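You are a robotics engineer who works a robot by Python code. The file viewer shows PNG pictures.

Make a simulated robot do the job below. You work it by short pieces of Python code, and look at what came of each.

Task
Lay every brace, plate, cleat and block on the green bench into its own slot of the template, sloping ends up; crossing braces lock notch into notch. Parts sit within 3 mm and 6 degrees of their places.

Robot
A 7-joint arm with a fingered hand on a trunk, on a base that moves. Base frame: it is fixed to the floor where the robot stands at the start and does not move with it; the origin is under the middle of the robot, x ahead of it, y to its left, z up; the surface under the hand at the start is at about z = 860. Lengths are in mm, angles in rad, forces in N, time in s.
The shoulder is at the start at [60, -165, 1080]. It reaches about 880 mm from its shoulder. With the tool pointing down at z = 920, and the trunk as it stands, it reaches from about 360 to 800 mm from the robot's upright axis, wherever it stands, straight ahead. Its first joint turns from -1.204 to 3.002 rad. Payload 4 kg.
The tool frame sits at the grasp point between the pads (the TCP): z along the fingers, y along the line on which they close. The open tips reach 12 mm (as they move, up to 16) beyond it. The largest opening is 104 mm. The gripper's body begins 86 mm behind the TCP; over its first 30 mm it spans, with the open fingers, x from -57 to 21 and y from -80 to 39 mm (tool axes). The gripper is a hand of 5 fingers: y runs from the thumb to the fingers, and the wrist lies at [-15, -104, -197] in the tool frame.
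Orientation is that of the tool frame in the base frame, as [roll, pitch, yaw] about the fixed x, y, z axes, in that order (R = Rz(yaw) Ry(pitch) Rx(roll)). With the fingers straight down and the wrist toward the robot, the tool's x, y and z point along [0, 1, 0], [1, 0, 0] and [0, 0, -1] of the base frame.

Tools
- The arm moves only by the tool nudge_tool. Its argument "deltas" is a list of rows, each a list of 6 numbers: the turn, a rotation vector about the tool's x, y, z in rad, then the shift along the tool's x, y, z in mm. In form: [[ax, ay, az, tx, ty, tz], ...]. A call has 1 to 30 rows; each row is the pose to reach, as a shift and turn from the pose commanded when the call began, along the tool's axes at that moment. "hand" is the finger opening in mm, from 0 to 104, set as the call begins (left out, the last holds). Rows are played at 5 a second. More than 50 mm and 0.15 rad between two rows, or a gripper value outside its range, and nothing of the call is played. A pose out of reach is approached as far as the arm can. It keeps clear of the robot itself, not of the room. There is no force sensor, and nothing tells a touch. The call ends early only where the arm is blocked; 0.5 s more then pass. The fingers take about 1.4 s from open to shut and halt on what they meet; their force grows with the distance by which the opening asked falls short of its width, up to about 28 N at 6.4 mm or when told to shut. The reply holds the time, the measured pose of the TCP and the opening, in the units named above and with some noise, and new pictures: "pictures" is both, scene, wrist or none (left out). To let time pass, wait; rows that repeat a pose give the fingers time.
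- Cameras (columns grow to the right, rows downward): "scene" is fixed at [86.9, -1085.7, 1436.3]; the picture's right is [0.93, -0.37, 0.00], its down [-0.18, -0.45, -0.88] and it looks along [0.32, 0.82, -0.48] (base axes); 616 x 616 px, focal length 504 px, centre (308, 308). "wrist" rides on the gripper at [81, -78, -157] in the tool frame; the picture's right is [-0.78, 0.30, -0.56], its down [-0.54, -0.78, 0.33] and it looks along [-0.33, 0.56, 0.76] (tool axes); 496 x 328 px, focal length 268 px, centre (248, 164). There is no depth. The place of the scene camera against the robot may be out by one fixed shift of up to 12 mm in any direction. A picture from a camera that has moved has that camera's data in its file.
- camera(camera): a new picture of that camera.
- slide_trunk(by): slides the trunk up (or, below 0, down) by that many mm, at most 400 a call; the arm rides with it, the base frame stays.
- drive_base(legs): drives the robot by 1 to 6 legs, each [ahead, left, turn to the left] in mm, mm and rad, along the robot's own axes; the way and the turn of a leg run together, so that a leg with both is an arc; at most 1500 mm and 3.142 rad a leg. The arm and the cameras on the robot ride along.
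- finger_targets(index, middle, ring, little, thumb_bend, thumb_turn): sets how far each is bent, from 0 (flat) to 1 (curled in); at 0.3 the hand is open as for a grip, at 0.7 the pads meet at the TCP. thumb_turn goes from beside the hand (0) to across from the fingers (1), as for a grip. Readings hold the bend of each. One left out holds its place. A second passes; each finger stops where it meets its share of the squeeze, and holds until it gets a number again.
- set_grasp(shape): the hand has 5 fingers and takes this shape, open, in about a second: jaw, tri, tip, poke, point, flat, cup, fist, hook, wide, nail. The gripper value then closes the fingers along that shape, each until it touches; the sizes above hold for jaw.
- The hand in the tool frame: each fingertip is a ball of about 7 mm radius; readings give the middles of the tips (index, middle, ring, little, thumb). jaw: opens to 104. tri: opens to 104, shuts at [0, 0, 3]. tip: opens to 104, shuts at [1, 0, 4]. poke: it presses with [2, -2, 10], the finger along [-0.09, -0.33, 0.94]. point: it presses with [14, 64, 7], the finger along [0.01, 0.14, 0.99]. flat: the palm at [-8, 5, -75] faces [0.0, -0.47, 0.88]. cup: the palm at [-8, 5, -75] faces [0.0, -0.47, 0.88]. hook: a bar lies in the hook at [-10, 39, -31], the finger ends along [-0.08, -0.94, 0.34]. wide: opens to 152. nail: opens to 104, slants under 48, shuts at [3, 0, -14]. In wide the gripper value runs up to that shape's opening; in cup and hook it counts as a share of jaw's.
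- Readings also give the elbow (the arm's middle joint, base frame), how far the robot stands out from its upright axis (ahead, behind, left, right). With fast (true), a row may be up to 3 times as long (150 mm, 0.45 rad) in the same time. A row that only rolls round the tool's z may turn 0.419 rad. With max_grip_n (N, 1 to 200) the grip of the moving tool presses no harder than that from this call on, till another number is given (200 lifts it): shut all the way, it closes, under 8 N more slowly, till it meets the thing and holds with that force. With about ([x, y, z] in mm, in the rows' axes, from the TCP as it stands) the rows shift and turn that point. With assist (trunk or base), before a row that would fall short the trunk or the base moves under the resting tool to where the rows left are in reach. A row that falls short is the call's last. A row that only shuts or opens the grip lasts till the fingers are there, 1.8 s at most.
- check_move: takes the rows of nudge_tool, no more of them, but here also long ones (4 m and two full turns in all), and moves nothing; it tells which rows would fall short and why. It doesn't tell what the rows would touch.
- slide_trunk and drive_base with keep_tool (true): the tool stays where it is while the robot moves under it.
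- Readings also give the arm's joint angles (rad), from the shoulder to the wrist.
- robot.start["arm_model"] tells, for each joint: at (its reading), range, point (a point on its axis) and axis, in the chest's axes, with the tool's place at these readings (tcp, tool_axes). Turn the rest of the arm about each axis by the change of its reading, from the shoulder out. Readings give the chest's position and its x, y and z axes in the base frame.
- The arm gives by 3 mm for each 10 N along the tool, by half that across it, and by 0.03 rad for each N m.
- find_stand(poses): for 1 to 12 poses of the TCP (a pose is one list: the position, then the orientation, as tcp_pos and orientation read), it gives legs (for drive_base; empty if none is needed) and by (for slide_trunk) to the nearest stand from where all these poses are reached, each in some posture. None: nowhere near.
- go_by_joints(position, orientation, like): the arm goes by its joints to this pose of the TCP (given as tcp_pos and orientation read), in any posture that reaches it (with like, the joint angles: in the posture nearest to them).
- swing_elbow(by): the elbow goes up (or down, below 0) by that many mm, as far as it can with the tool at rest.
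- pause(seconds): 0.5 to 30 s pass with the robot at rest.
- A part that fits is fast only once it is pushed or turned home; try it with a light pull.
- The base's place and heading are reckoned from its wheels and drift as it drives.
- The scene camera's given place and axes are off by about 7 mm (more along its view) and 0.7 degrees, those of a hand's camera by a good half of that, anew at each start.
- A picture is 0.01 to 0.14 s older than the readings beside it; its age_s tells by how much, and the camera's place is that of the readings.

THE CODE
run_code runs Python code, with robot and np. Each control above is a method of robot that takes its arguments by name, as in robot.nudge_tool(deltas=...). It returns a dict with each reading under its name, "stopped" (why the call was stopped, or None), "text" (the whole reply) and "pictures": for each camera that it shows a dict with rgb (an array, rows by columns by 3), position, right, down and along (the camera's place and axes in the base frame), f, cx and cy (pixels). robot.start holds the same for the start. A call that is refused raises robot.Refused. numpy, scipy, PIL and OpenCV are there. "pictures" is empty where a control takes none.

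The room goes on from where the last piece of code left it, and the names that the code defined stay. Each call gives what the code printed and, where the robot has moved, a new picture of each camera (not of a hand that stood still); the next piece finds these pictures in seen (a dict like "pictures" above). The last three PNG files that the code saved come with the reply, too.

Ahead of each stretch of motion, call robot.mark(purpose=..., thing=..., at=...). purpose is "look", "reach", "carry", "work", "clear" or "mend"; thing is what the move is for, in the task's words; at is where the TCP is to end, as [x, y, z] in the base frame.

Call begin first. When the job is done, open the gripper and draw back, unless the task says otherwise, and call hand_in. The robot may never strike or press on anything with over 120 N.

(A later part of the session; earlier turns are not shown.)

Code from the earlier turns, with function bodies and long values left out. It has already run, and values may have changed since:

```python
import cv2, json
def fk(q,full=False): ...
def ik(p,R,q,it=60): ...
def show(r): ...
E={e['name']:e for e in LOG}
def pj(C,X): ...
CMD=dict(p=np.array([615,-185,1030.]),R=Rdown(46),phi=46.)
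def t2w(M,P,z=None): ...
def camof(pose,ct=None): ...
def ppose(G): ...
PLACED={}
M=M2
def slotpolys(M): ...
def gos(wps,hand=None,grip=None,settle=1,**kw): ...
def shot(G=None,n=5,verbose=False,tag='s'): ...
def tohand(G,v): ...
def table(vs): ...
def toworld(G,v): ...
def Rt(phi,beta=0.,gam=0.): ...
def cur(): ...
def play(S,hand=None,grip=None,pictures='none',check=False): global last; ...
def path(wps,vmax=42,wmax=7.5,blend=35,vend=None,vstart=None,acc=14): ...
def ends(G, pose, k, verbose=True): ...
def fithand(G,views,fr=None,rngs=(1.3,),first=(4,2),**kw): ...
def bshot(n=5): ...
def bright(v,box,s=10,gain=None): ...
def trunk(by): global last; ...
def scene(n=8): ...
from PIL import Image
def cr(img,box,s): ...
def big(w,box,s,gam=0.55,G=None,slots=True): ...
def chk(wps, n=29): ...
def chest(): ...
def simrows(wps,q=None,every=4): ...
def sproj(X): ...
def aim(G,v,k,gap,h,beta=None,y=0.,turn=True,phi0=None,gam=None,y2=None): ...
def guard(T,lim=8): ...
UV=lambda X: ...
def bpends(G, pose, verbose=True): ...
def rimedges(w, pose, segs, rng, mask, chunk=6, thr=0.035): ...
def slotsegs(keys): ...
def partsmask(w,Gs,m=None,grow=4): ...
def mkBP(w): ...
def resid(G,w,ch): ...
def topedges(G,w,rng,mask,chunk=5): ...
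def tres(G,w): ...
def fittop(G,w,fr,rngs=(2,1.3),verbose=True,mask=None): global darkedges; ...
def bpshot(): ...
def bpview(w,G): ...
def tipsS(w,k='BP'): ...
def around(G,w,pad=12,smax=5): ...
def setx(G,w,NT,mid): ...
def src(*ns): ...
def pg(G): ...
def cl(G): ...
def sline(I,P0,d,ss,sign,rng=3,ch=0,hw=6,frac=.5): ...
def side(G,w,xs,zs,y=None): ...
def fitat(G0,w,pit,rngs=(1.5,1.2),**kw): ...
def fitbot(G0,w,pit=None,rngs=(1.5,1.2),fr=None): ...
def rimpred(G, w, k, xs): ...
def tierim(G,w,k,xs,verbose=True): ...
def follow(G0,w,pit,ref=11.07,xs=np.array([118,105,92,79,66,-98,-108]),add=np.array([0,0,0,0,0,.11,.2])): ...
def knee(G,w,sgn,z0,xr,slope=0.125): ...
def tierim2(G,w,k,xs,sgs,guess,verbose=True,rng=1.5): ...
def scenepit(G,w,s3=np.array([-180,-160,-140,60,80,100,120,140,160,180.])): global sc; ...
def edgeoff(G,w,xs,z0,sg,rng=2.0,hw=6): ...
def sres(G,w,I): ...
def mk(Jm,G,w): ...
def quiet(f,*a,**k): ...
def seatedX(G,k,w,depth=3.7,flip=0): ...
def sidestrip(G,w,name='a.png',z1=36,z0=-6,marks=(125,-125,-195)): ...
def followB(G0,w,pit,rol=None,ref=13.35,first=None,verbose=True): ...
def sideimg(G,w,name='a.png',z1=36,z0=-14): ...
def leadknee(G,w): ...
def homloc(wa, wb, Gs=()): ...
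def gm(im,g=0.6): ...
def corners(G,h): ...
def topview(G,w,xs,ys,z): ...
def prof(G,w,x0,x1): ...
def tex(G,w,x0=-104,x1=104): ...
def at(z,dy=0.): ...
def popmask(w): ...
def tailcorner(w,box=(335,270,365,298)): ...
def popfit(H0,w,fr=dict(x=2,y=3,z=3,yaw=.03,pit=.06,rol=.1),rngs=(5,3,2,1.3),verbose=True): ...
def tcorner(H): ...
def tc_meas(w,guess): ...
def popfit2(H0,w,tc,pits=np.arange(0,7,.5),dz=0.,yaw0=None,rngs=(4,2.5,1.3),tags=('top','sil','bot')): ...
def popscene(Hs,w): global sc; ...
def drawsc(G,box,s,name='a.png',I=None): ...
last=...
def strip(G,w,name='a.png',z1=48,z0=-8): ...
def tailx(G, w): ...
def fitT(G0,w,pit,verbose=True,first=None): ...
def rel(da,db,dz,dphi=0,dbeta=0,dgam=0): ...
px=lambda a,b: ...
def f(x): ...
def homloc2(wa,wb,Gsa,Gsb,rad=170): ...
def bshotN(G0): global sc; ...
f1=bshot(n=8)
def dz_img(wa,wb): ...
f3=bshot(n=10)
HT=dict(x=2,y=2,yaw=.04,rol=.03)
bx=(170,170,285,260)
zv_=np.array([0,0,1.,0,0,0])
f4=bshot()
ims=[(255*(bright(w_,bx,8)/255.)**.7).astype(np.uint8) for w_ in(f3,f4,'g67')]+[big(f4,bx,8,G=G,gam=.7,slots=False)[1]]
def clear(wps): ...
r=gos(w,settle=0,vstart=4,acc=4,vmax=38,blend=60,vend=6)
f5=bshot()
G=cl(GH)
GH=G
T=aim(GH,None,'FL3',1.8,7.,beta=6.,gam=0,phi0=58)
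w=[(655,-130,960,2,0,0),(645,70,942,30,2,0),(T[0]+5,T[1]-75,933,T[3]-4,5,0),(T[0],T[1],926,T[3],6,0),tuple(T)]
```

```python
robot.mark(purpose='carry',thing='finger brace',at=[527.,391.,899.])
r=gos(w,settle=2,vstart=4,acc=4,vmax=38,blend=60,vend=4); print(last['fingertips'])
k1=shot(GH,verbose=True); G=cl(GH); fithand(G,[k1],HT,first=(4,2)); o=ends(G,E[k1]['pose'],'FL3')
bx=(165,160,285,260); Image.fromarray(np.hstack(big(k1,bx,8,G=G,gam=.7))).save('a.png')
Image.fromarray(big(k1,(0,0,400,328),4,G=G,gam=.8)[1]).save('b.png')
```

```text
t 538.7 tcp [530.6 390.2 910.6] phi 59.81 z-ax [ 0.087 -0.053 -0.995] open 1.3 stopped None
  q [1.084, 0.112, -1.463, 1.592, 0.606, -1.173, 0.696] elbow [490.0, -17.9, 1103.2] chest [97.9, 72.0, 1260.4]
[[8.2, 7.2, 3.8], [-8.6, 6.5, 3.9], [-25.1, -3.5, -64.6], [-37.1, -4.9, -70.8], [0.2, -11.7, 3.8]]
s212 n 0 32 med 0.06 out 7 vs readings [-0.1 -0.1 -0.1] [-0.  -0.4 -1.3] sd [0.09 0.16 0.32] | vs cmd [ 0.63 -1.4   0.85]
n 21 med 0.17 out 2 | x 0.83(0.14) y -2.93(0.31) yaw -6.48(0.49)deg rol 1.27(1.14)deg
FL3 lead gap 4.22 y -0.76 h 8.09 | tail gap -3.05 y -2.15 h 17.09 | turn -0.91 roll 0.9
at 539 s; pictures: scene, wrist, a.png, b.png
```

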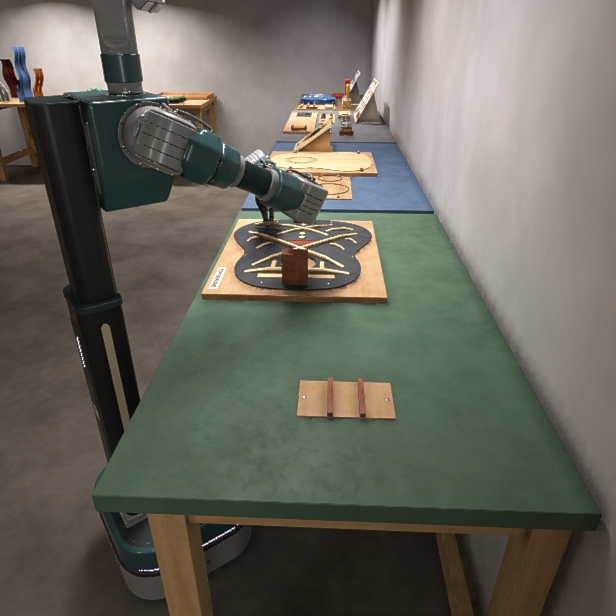

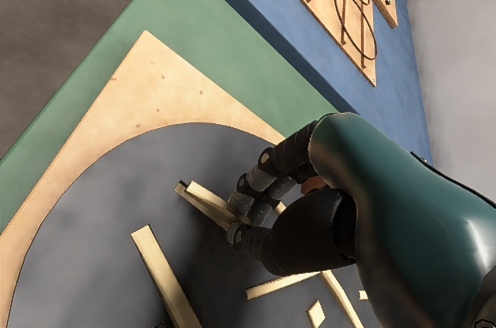

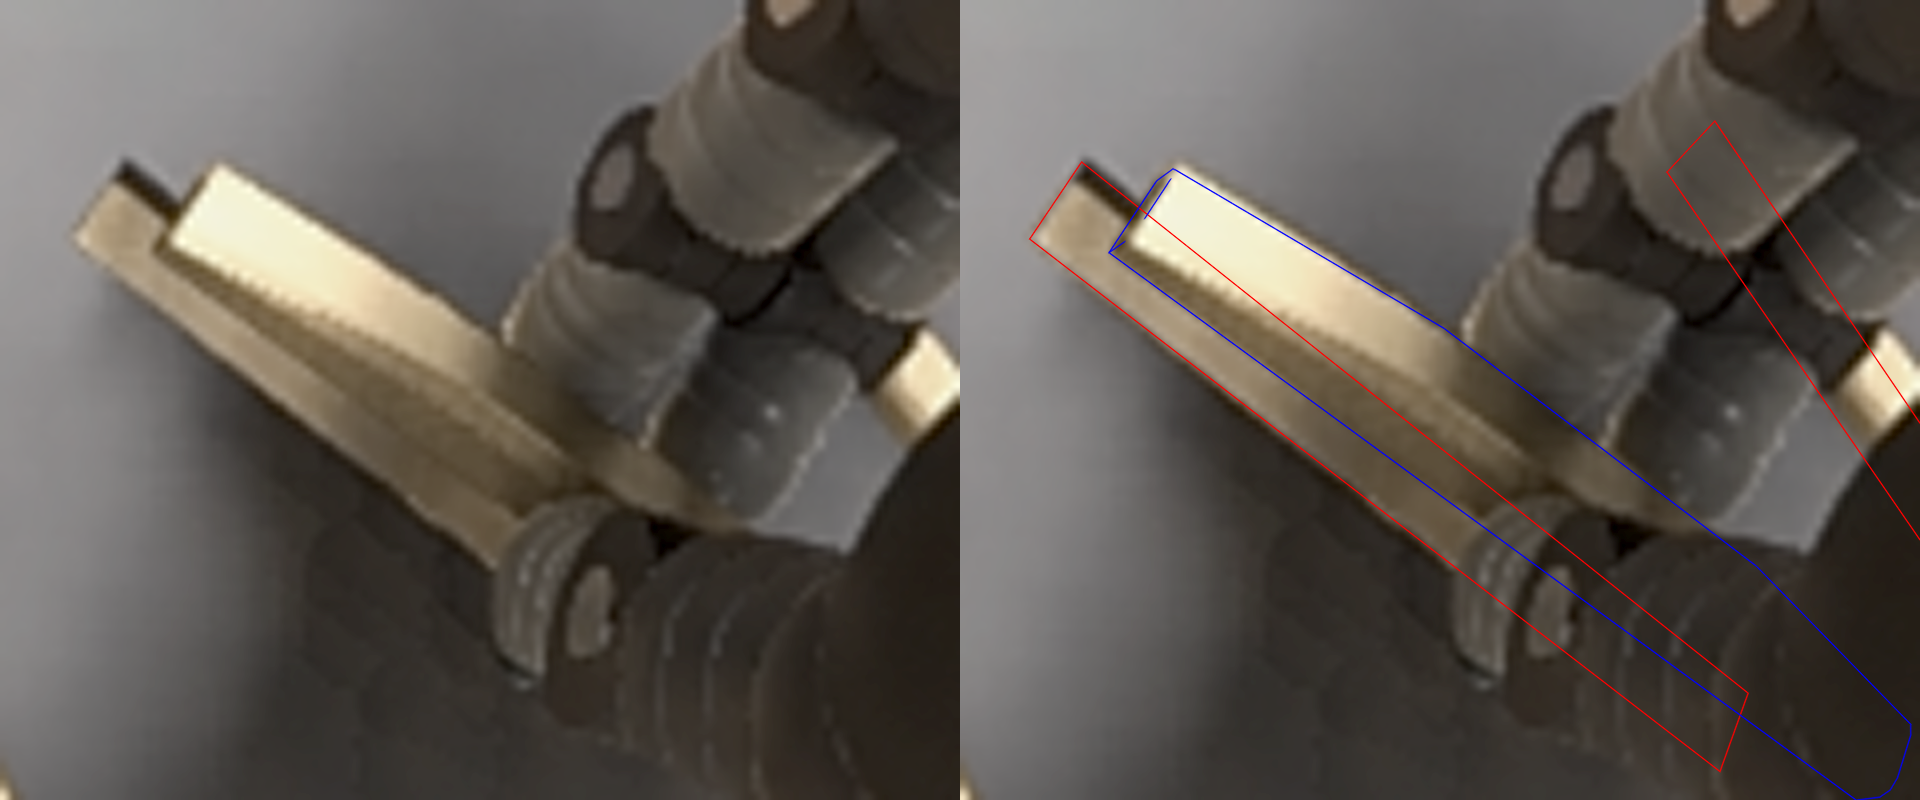

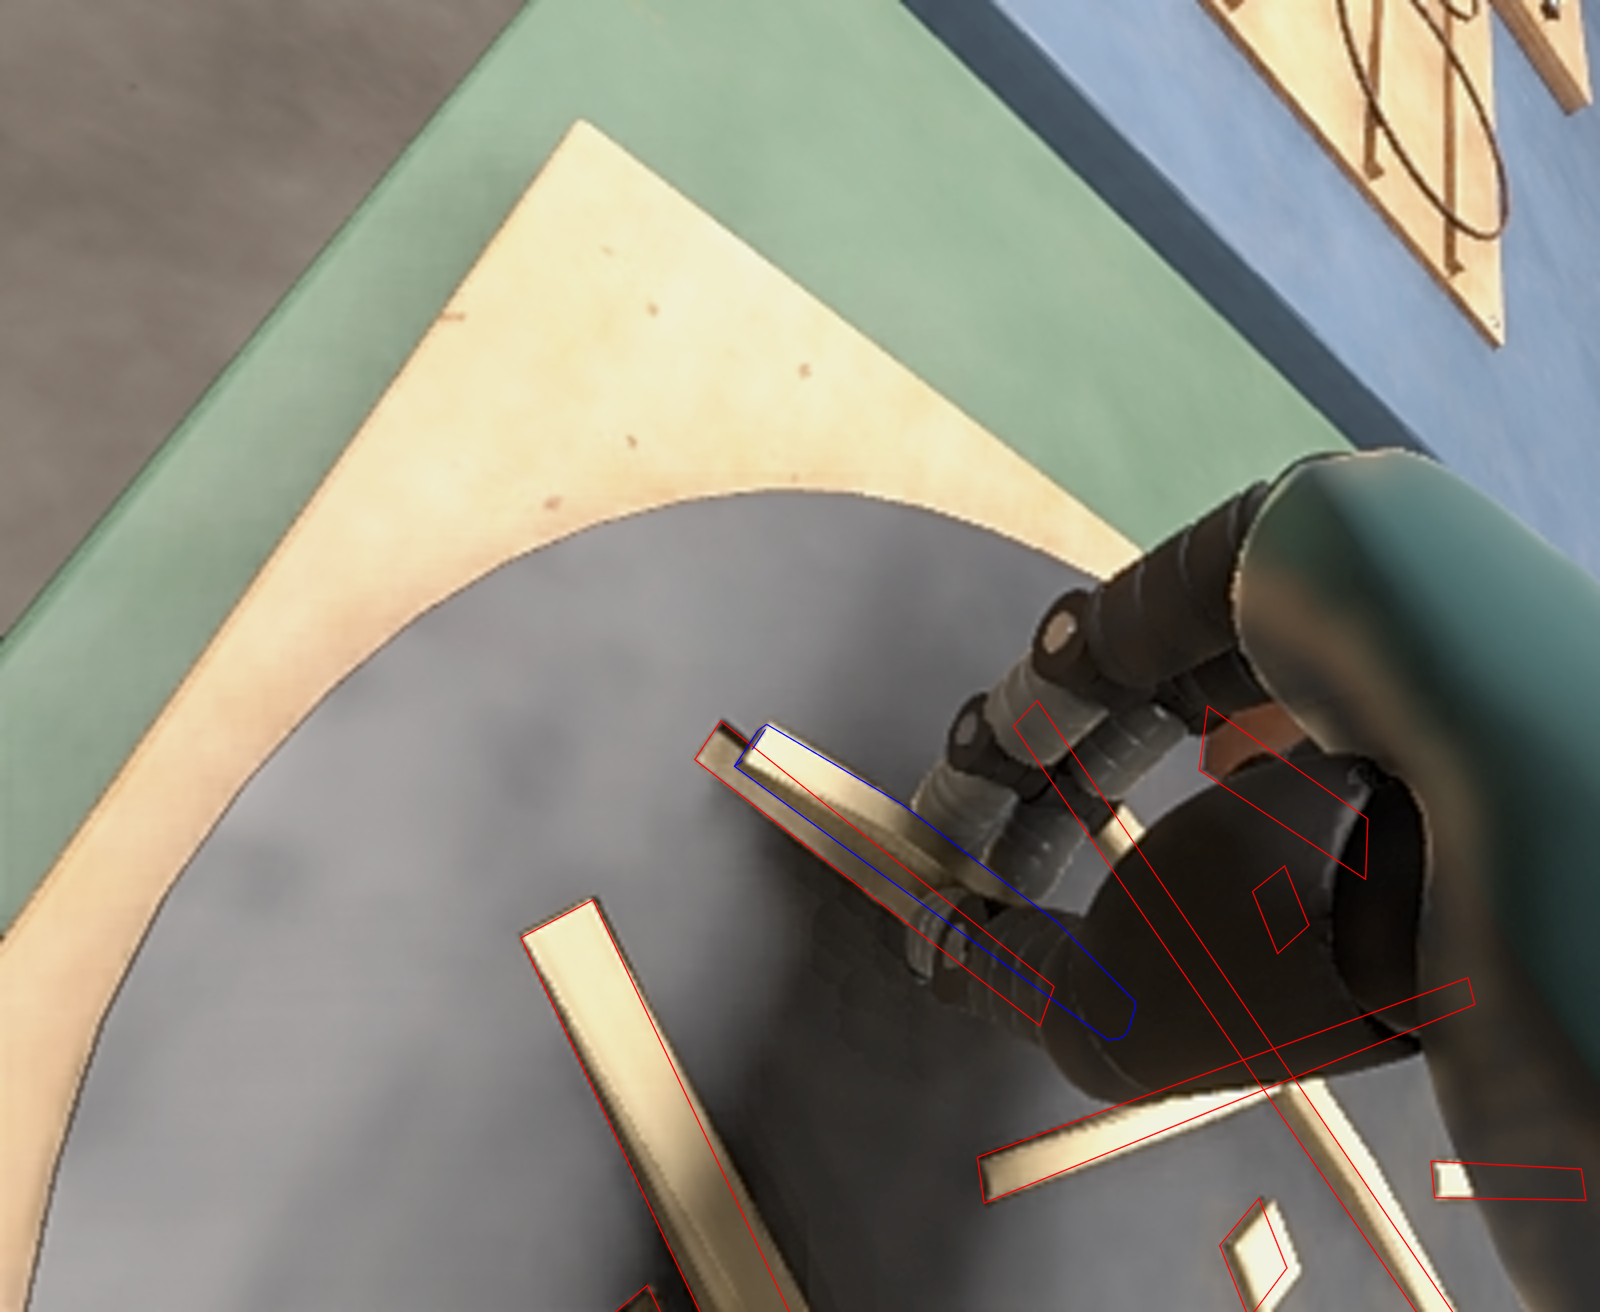

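```python
def rimres(w,k,Gs_):
    ms=rimedges(w,E[w]['pose'],slotsegs([k]),1.8,partsmask(w,Gs_,grow=2),chunk=3); C=camof(E[w]['pose'])
    out={}
    for X,U,N,near in ms:
        key=('near' if near else 'far',int(np.round(np.degrees(np.arctan2(N[1],N[0]))/30))); out.setdefault(key,[]).append(round(float((U-pj(C,X))@N),2))
    print(out)
rimres(k1,'FL3',[G])
GH=cl(G); GH['y']=-2.7; GH['yaw']=np.radians(-6.3); GH['rol']=np.radians(0.8); GH['x']=1.0
T=guard(aim(GH,k1,'FL3',2.0,1.3,y=-0.3,y2=-0.2,gam=1.0)); T0=cur(); print(T-T0)
robot.mark(purpose='carry',thing='finger brace',at=list(map(float,T[:3])))
S=[T0+(T-T0)*t+[0,0,dz,0,0,0] for t,dz in((.25,.6),(.6,1.2),(.9,1.2),(1,.4),(1,0),(1,0))]
r=play(S); show(r)
k2=shot(GH,verbose=True); G=cl(GH); fithand(G,[k2],dict(x=1,y=1,yaw=.02,rol=.02),first=None,rngs=(2,1.3)); o=ends(G,E[k2]['pose'],'FL3'); rimres(k2,'FL3',[G])
bx=(172,170,242,240); Image.fromarray(np.hstack(big(k2,bx,13,G=G,gam=.7))).save('a.png')
```

```text
{('near', 1): [0.86, 0.58], ('near', -2): [0.22, 0.21]}
[-0.99201269  2.18268305 -6.74140786  0.79938452  0.          1.        ]
t 540.0 tcp [530.4 392.7 903.4] phi 60.57 z-ax [ 0.08  -0.058 -0.995] open 1.3 stopped None
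  q [1.077, 0.105, -1.468, 1.571, 0.614, -1.157, 0.675] elbow [489.0, -12.1, 1099.0] chest [97.9, 72.0, 1260.4]
s213 n 0 30 med 0.10 out 7 vs readings [-0.5 -0.5  0.4] [ 0.1 -0.6 -1.1] sd [0.09 0.16 0.33] | vs cmd [ 1.33 -1.74  0.73]
n 23 med 0.15 out 1 | x 0.83(0.13) y -2.83(0.20) yaw -6.67(0.30)deg rol 0.96(0.94)deg
FL3 lead gap 2.91 y 0.09 h 1.28 | tail gap -1.76 y -0.34 h 10.21 | turn -0.28 roll 0.9
{}
at 540 s; pictures: scene, wrist, a.png
```

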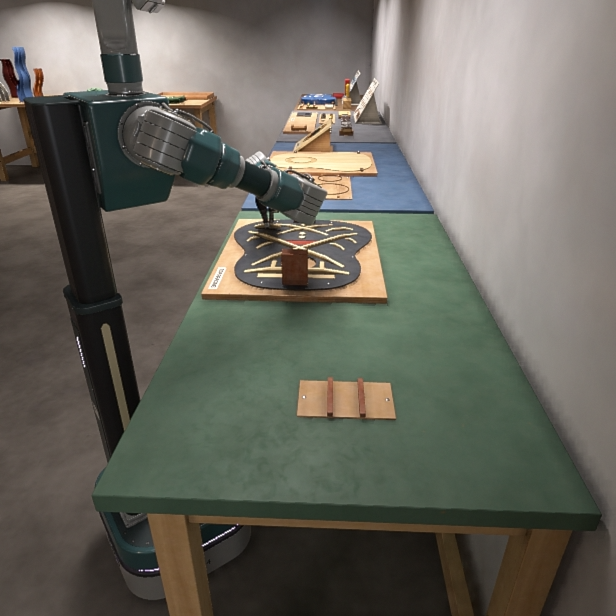

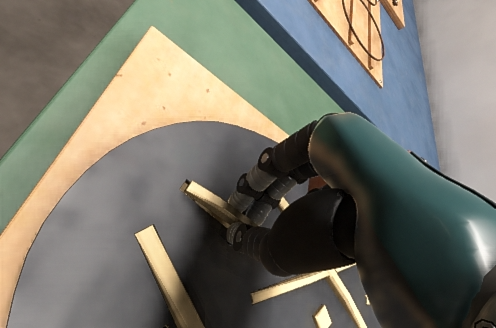

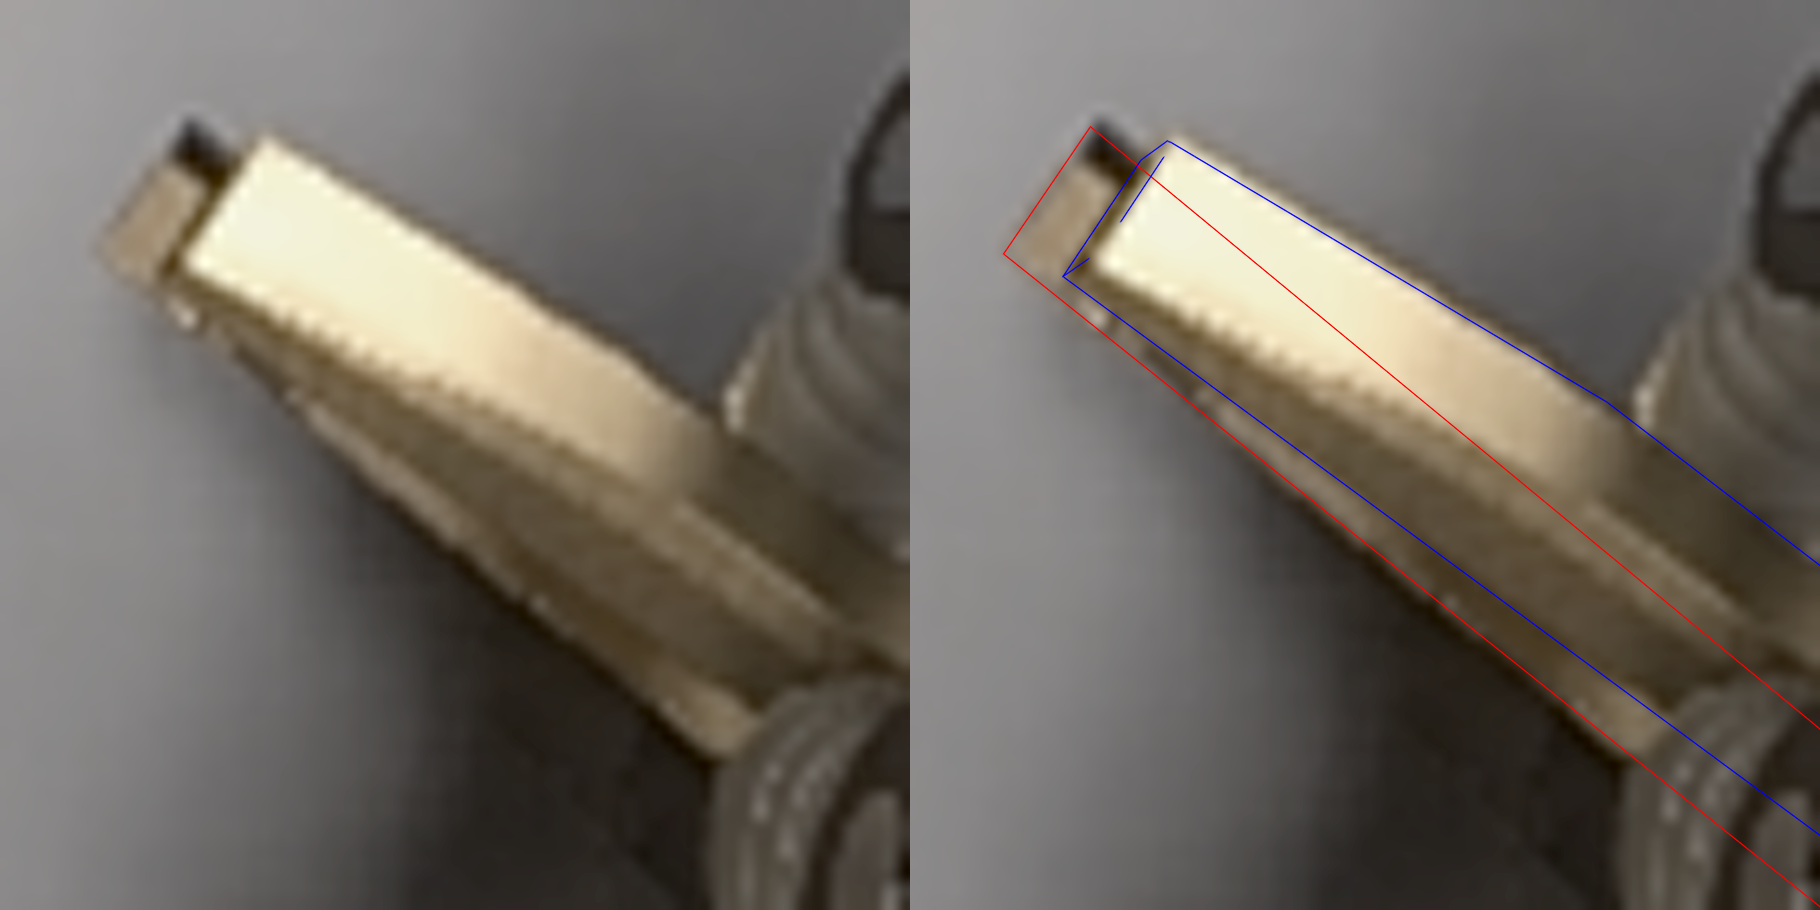

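```python
GH=G; T0=cur(); o=ends(GH,E[k2]['pose'],'FL3')
S=[rel(0.1,-.1,-1.0,.1),rel(.3,-.1,-2.1,.2),rel(.7,0,-3.0,.2),rel(1.3,0,-3.5,.2),rel(1.6,0,-3.6,.2),rel(1.6,0,-3.6,.2)]
robot.mark(purpose='carry',thing='finger brace',at=list(map(float,S[-1][:3])))
r=play(S); show(r); print(last['fingertips'])
k3=shot(GH,verbose=True); table([k2,k3]); G=cl(GH); fithand(G,[k3],dict(x=1,y=1,yaw=.02,rol=.02),first=None,rngs=(2,1.3),tags=('top','sil')); o=ends(G,E[k3]['pose'],'FL3')
Image.fromarray(np.hstack(big(k3,bx,13,G=G,gam=.7))).save('a.png')
```

```text
FL3 lead gap 2.91 y 0.09 h 1.28 | tail gap -1.76 y -0.34 h 10.21 | turn -0.28 roll 0.9
t 541.7 tcp [526.3 391.6 899.9] phi 61.08 z-ax [ 0.077 -0.067 -0.995] open 1.1 stopped None
  q [1.075, 0.101, -1.471, 1.562, 0.621, -1.154, 0.663] elbow [487.6, -13.0, 1101.3] chest [97.9, 72.0, 1260.4]
[[8.2, 7.1, 4.2], [-7.9, 6.0, 4.8], [-25.1, -3.5, -64.6], [-37.1, -4.9, -70.8], [0.2, -11.7, 3.8]]
s214 n 0 28 med 0.07 out 7 vs readings [ 0.9  0.2 -0. ] [-0.  -0.4 -1.3] sd [0.09 0.16 0.32] | vs cmd [ 0.96 -2.54  0.75]
 s213 t 540.0 off[ 1.33 -1.74  0.73  7.96  0.94 -2.61] [1.077, 0.105, -1.468, 1.571, 0.614, -1.157, 0.675]
 s214 t 541.7 off[ 0.96 -2.54  0.75 -0.14  5.73  1.76] dcmd[-1.30  0.94 -3.60  3.49] dact[-1.66  0.14 -3.57  7.88] [1.075, 0.101, -1.471, 1.562, 0.621, -1.154, 0.663]
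n 13 med 0.03 out 0 | x 0.51(0.13) y -2.75(0.23) yaw -7.39(0.31)deg rol 0.56(1.08)deg
FL3 lead gap 1.83 y -0.60 h -2.27 | tail gap -0.67 y -1.36 h 6.74 | turn -0.50 roll 1.0
at 542 s; pictures: scene, wrist, a.png
```

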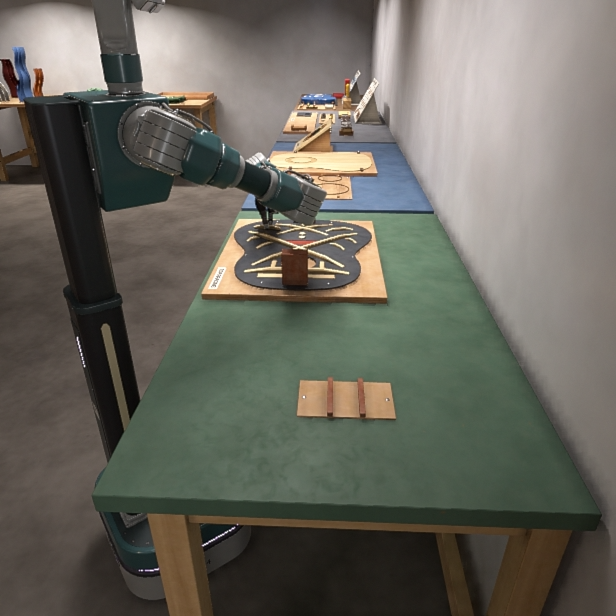

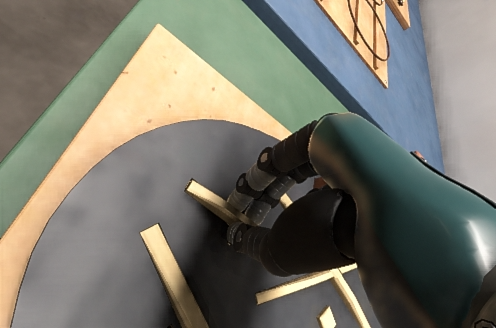

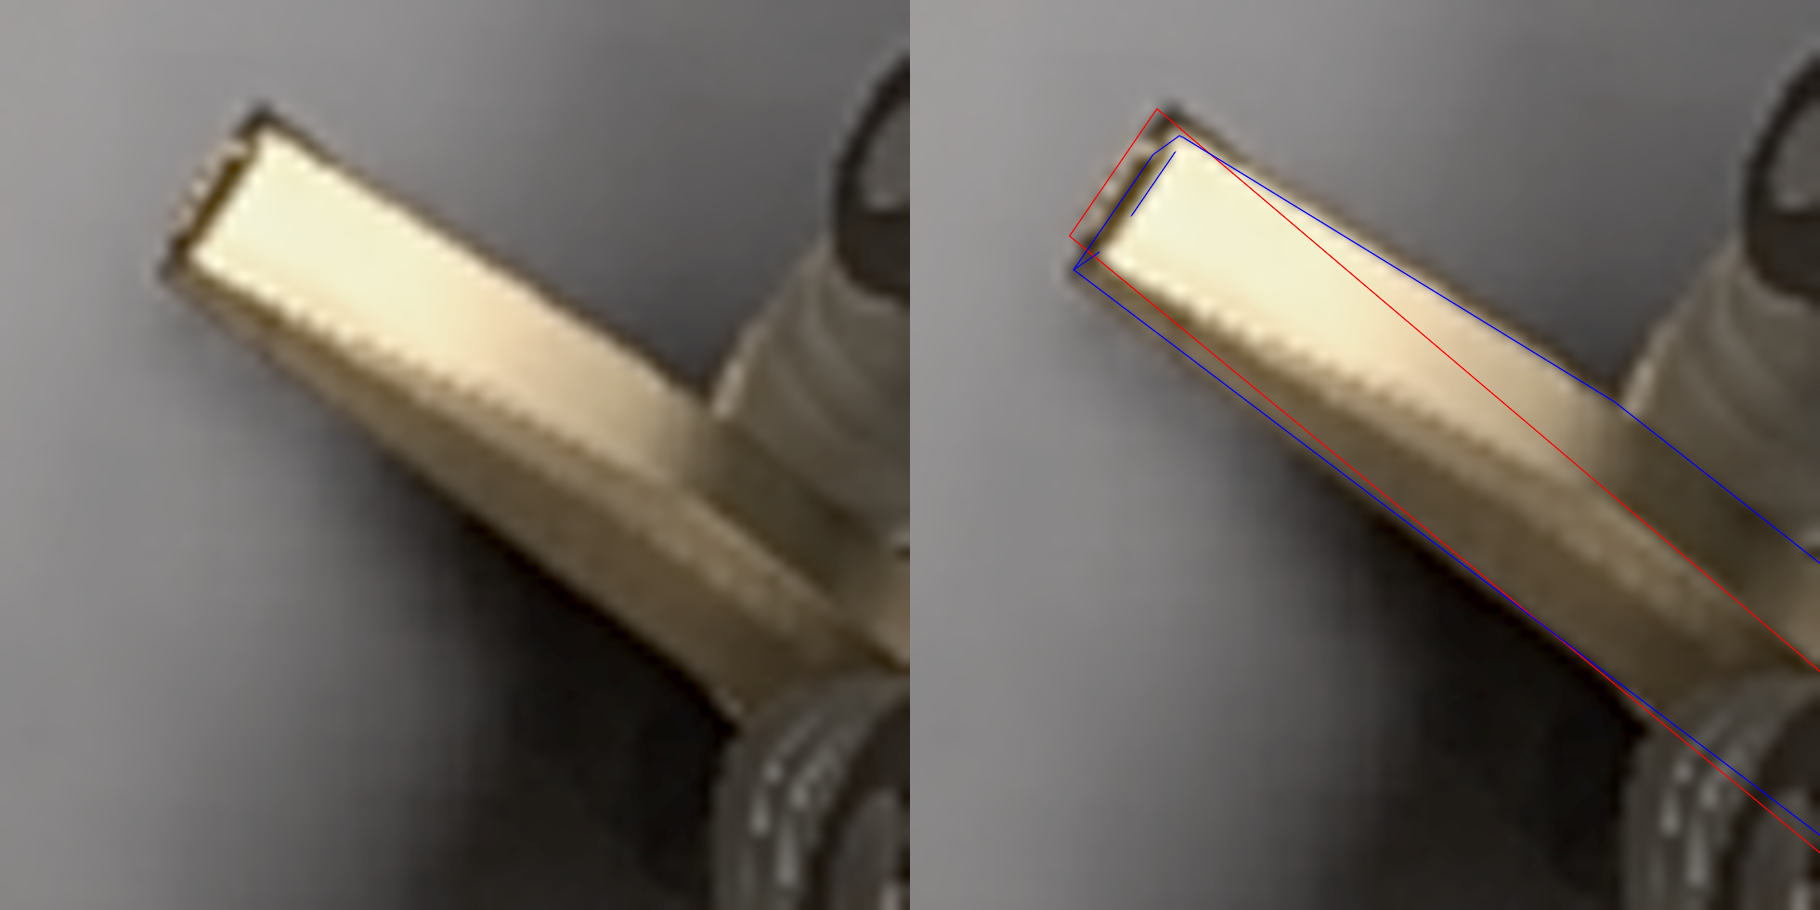

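```python
for pit in (-2.,-3.,-4.):
    K=cl(G); K['yaw']+=-0.45*(np.radians(pit)-K['pit']); K['pit']=np.radians(pit); fithand(K,[k3],dict(x=1,y=1,yaw=.02,rol=.02),first=None,rngs=(2,1.3),verbose=False); print(pit,np.round([K['x'],K['y'],np.degrees(K['yaw']),np.degrees(K['rol'])],2),end=' '); ends(K,E[k3]['pose'],'FL3')
    if pit==-3: GH=K
Image.fromarray(np.hstack(big(k3,bx,13,G=GH,gam=.7))).save('a.png')
o=ends(GH,E[k3]['pose'],'FL3'); T0=cur()
T1=aim(GH,k3,'FL3',1.6,-0.4,beta=6.6,y=o['y']+0.6,y2=o['y2']+0.6,gam=3.5)
T2=aim(GH,k3,'FL3',1.3,-2.4,beta=9.3,y=0.9,y2=0.5,gam=3.5)
print(T0,T1,T2,sep='\n')
```

```text
-2.0 [ 0.99 -2.68 -6.29  0.41] FL3 lead gap 1.22 y -1.42 h -0.73 | tail gap -0.32 y -0.52 h 5.11 | turn 0.59 roll 0.9
-3.0 [ 1.25 -2.63 -5.73  0.31] FL3 lead gap 0.92 y -1.83 h 0.01 | tail gap -0.10 y -0.07 h 4.31 | turn 1.14 roll 0.8
-4.0 [ 1.12 -2.64 -5.24  0.39] FL3 lead gap 1.03 y -2.19 h 0.79 | tail gap -0.25 y 0.30 h 3.55 | turn 1.62 roll 1.0
FL3 lead gap 0.92 y -1.83 h 0.01 | tail gap -0.10 y -0.07 h 4.31 | turn 1.14 roll 0.8
[527.31424555 394.62665342 898.95761454  60.96704483   6.           1.        ]
[528.33014174 395.22687781 899.06420894  61.08983769   6.6          3.5       ]
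[528.16715023 396.58927688 899.10592944  59.70159135   9.3          3.5       ]
at 542 s; pictures: a.png
```

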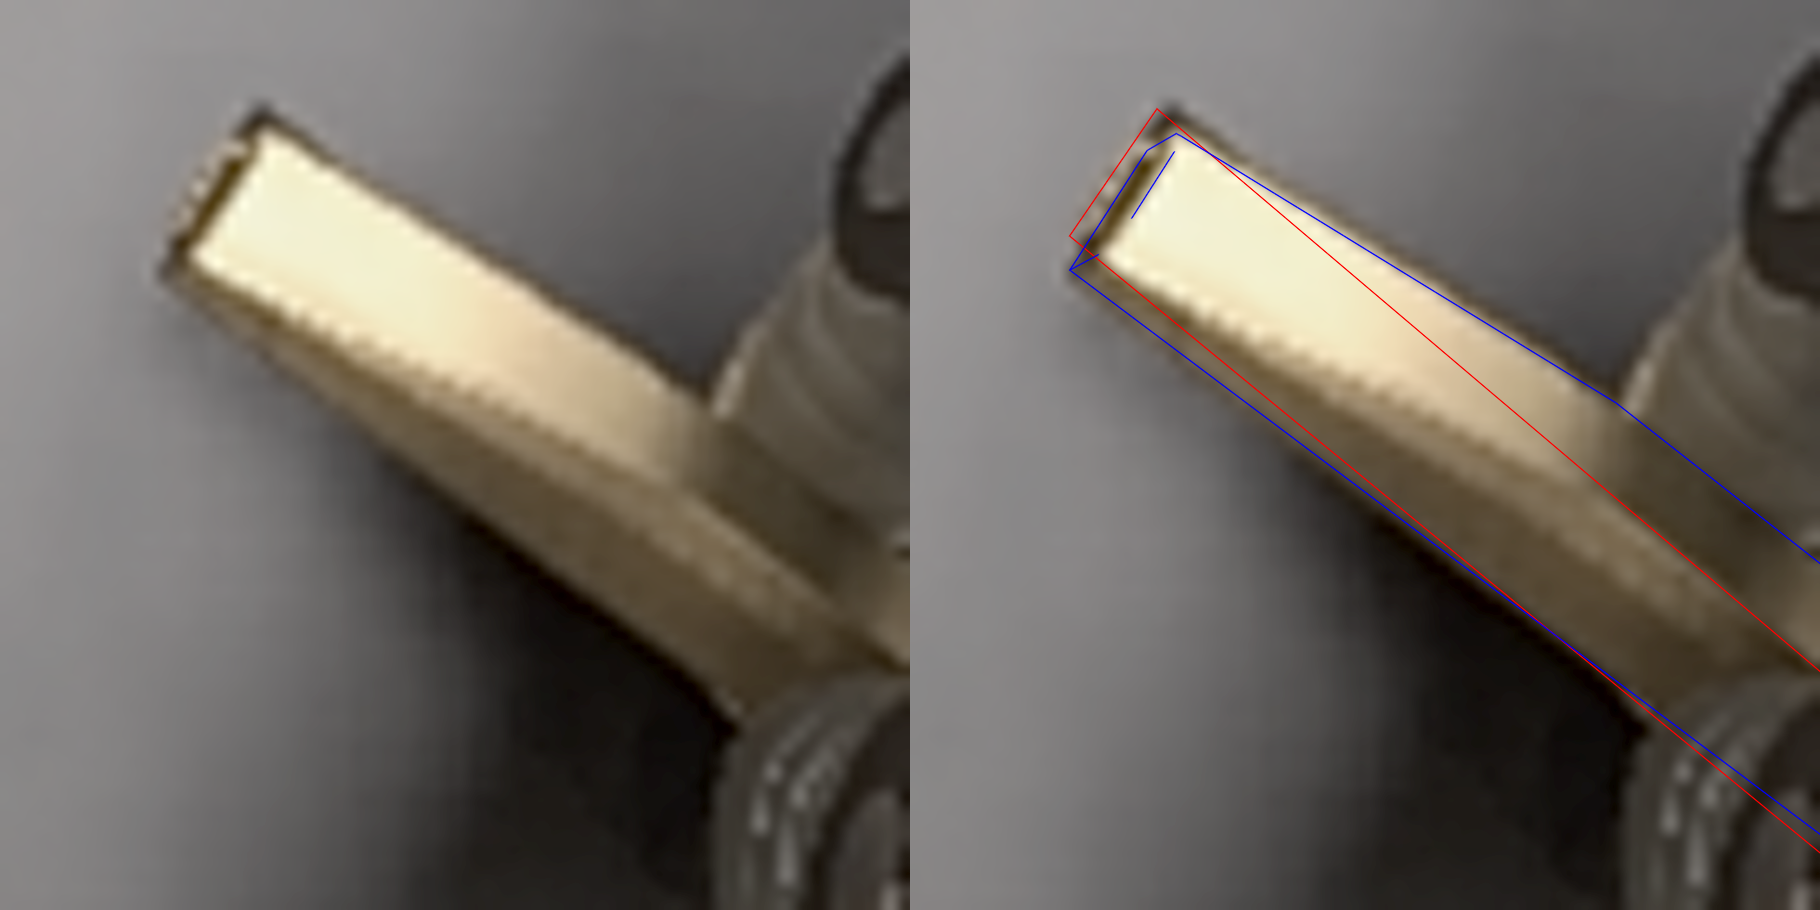

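```python
T1=aim(GH,k3,'FL3',1.7,-0.3,beta=6.5,y=o['y']+0.7,y2=o['y2']+0.4,gam=3.5)
Tm=aim(GH,k3,'FL3',1.8,-1.0,beta=7.5,y=0.7,y2=0.5,gam=3.5)
T2=aim(GH,k3,'FL3',1.5,-2.3,beta=9.3,y=0.9,y2=0.5,gam=3.5)
S=[T0+(T1-T0)*t for t in(.4,1)]+[T1+(Tm-T1)*t for t in(.33,.67,1)]+[Tm+(T2-Tm)*t for t in(.4,.8,1,1,1)]
robot.mark(purpose='carry',thing='finger brace',at=list(map(float,S[-1][:3])))
r=play(S); show(r); print(last['fingertips'])
k4=shot(GH,verbose=True); table([k3,k4]); G=cl(GH); fithand(G,[k4],dict(x=1,y=1,yaw=.02,rol=.02),first=None,rngs=(2.5,1.3),tags=('top','sil')); o=ends(G,E[k4]['pose'],'FL3')
Image.fromarray(np.hstack(big(k4,bx,13,G=G,gam=.7))).save('a.png')
```

```text
t 544.1 tcp [530.9 395.3 900.3] phi 59.11 z-ax [ 0.104 -0.137 -0.985] open 1.0 stopped None
  q [1.096, 0.047, -1.489, 1.518, 0.609, -1.232, 0.681] elbow [485.7, 6.1, 1103.4] chest [97.7, 72.0, 1260.4]
[[8.7, 7.1, 2.9], [-9.0, 6.5, 4.6], [-25.1, -3.5, -64.6], [-37.1, -4.9, -70.8], [0.2, -11.7, 3.8]]
s215 n 0 28 med 0.08 out 7 vs readings [-0.3 -0.4 -0.3] [-0.  -0.4 -1.3] sd [0.13 0.17 0.37] | vs cmd [ 2.09 -1.54  0.37]
 s214 t 541.7 off[ 0.96 -2.54  0.75 -0.14  5.73  1.76] [1.075, 0.101, -1.471, 1.562, 0.621, -1.154, 0.663]
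 s215 t 544.1 off[ 2.09 -1.54  0.37 -3.29  4.13 -2.55] dcmd[  1.02   1.85   0.25 -27.89] dact[  2.14   2.85  -0.13 -31.81] [1.096, 0.047, -1.489, 1.518, 0.609, -1.232, 0.681]
n 13 med 0.03 out 0 | x 0.99(0.13) y -2.70(0.24) yaw -4.64(0.31)deg rol 0.08(1.08)deg
FL3 lead gap 2.11 y 1.65 h -2.73 | tail gap -0.85 y 2.56 h 7.18 | turn 0.60 roll 3.0
at 544 s; pictures: scene, wrist, a.png
```

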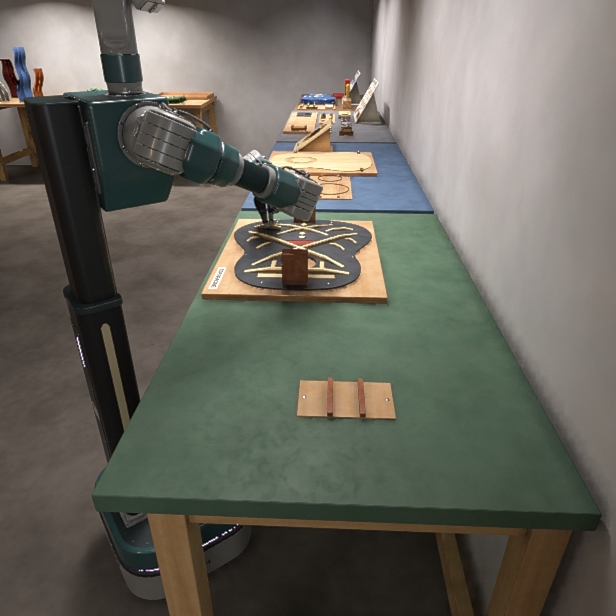

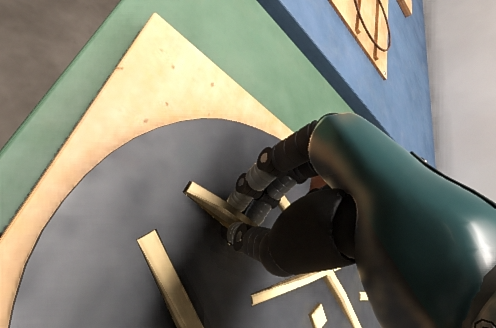

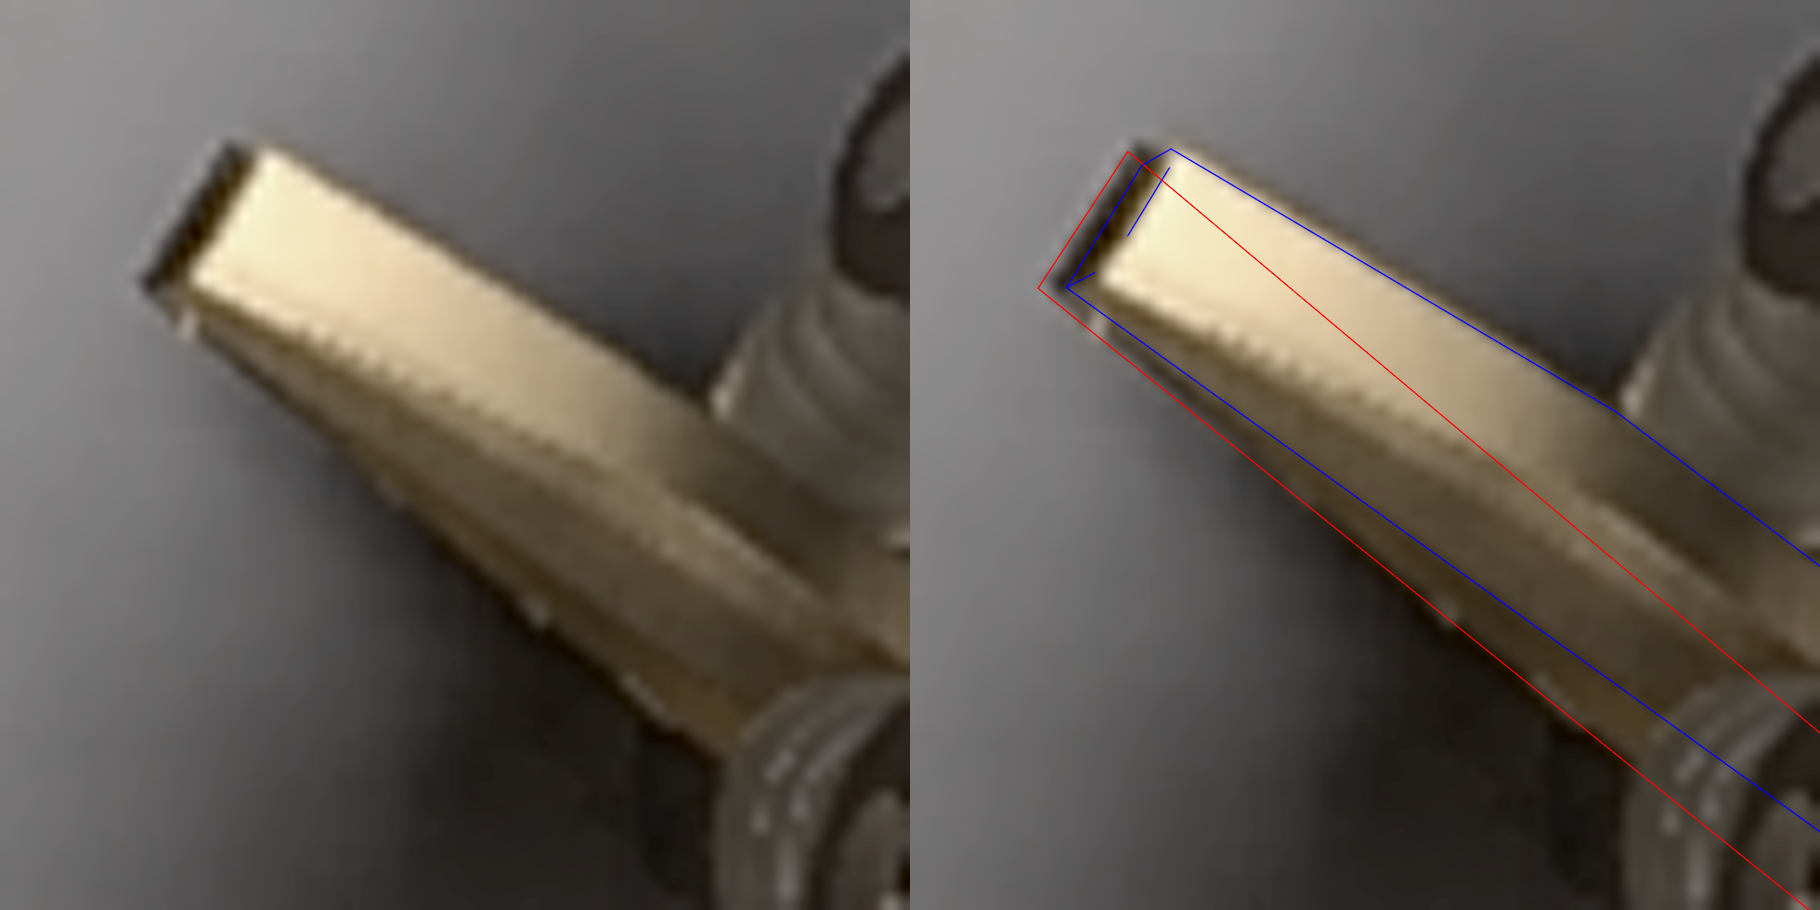

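```python
sc=scene(16); box=(250,210,292,234); s=40
im=cr(np.clip(sc['rgb'],0,255).astype(np.uint8),box,s).copy(); im=(255*(im/255.)**.8).astype(np.uint8); raw=im.copy()
Ks={}
for pit,col in ((-3.,(255,0,0)),(-4.5,None),(-6.,(0,0,255))):
    K=cl(G); K['yaw']+=-0.45*(np.radians(pit)-K['pit']); K['pit']=np.radians(pit); fithand(K,[k4],dict(x=1,y=1,yaw=.02,rol=.02),first=None,rngs=(2,1.3),verbose=False); print(pit,np.round([K['x'],K['y'],np.degrees(K['yaw']),np.degrees(K['rol'])],2),end=' '); ends(K,E[k4]['pose'],'FL3'); Ks[pit]=K
    if col:
        p,R=ppose(toworld(K,k4)); P=[(-44,0),(-44,5),(-18,12),(18,12),(44,5),(44,0)]
        cv2.polylines(im,[np.round((sproj([p+R@[a,0,b] for a,b in P])-box[:2])*s).astype(np.int32)],True,col,1)
P=np.array([t2w(M,q) for q in slotpolys(M)['FL3']]); cv2.polylines(im,[np.round((sproj(P)-box[:2])*s).astype(np.int32)],True,(0,255,0),1)
Image.fromarray(np.vstack([raw,im])).save('c.png')
zs=np.arange(24,-8,-1/16.); xs_=np.arange(52,0,-1/30.); out=[]
for w_,G_ in((k2,None),(k3,GH),(k4,Ks[-6.])):
    if G_ is None: G_=cl(G); G_.update(x=.83,y=-2.83,yaw=np.radians(-6.67),pit=0.,rol=np.radians(.96))
    A=np.clip(side(G_,w_,xs_,zs),0,255); A=(255*(A/A.max())**0.55).astype(np.uint8); rp=rimpred(G_,w_,'FL3',xs_)
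    for j in range(0,len(xs_),16):
        A[24*16,j:j+2]=(0,0,255); i=int((24-rp[j])*16)
        if 0<=i<len(zs): A[i,j:j+2]=(255,0,0)
    out.append(A)
Image.fromarray(np.vstack(out)).save('a.png')
```

```text
-3.0 [ 0.98 -2.55 -4.43 -0.36] FL3 lead gap 2.11 y 1.64 h -2.72 | tail gap -0.85 y 2.87 h 7.17 | turn 0.80 roll 2.6
-4.5 [ 1.38 -2.5  -3.58 -0.31] FL3 lead gap 1.61 y 1.07 h -1.61 | tail gap -0.56 y 3.47 h 5.92 | turn 1.57 roll 2.7
-6.0 [ 0.37 -2.65 -3.15 -0.31] FL3 lead gap 2.54 y 0.75 h -0.28 | tail gap -1.64 y 3.69 h 4.93 | turn 1.92 roll 2.8
at 544 s; pictures: c.png, a.png
```

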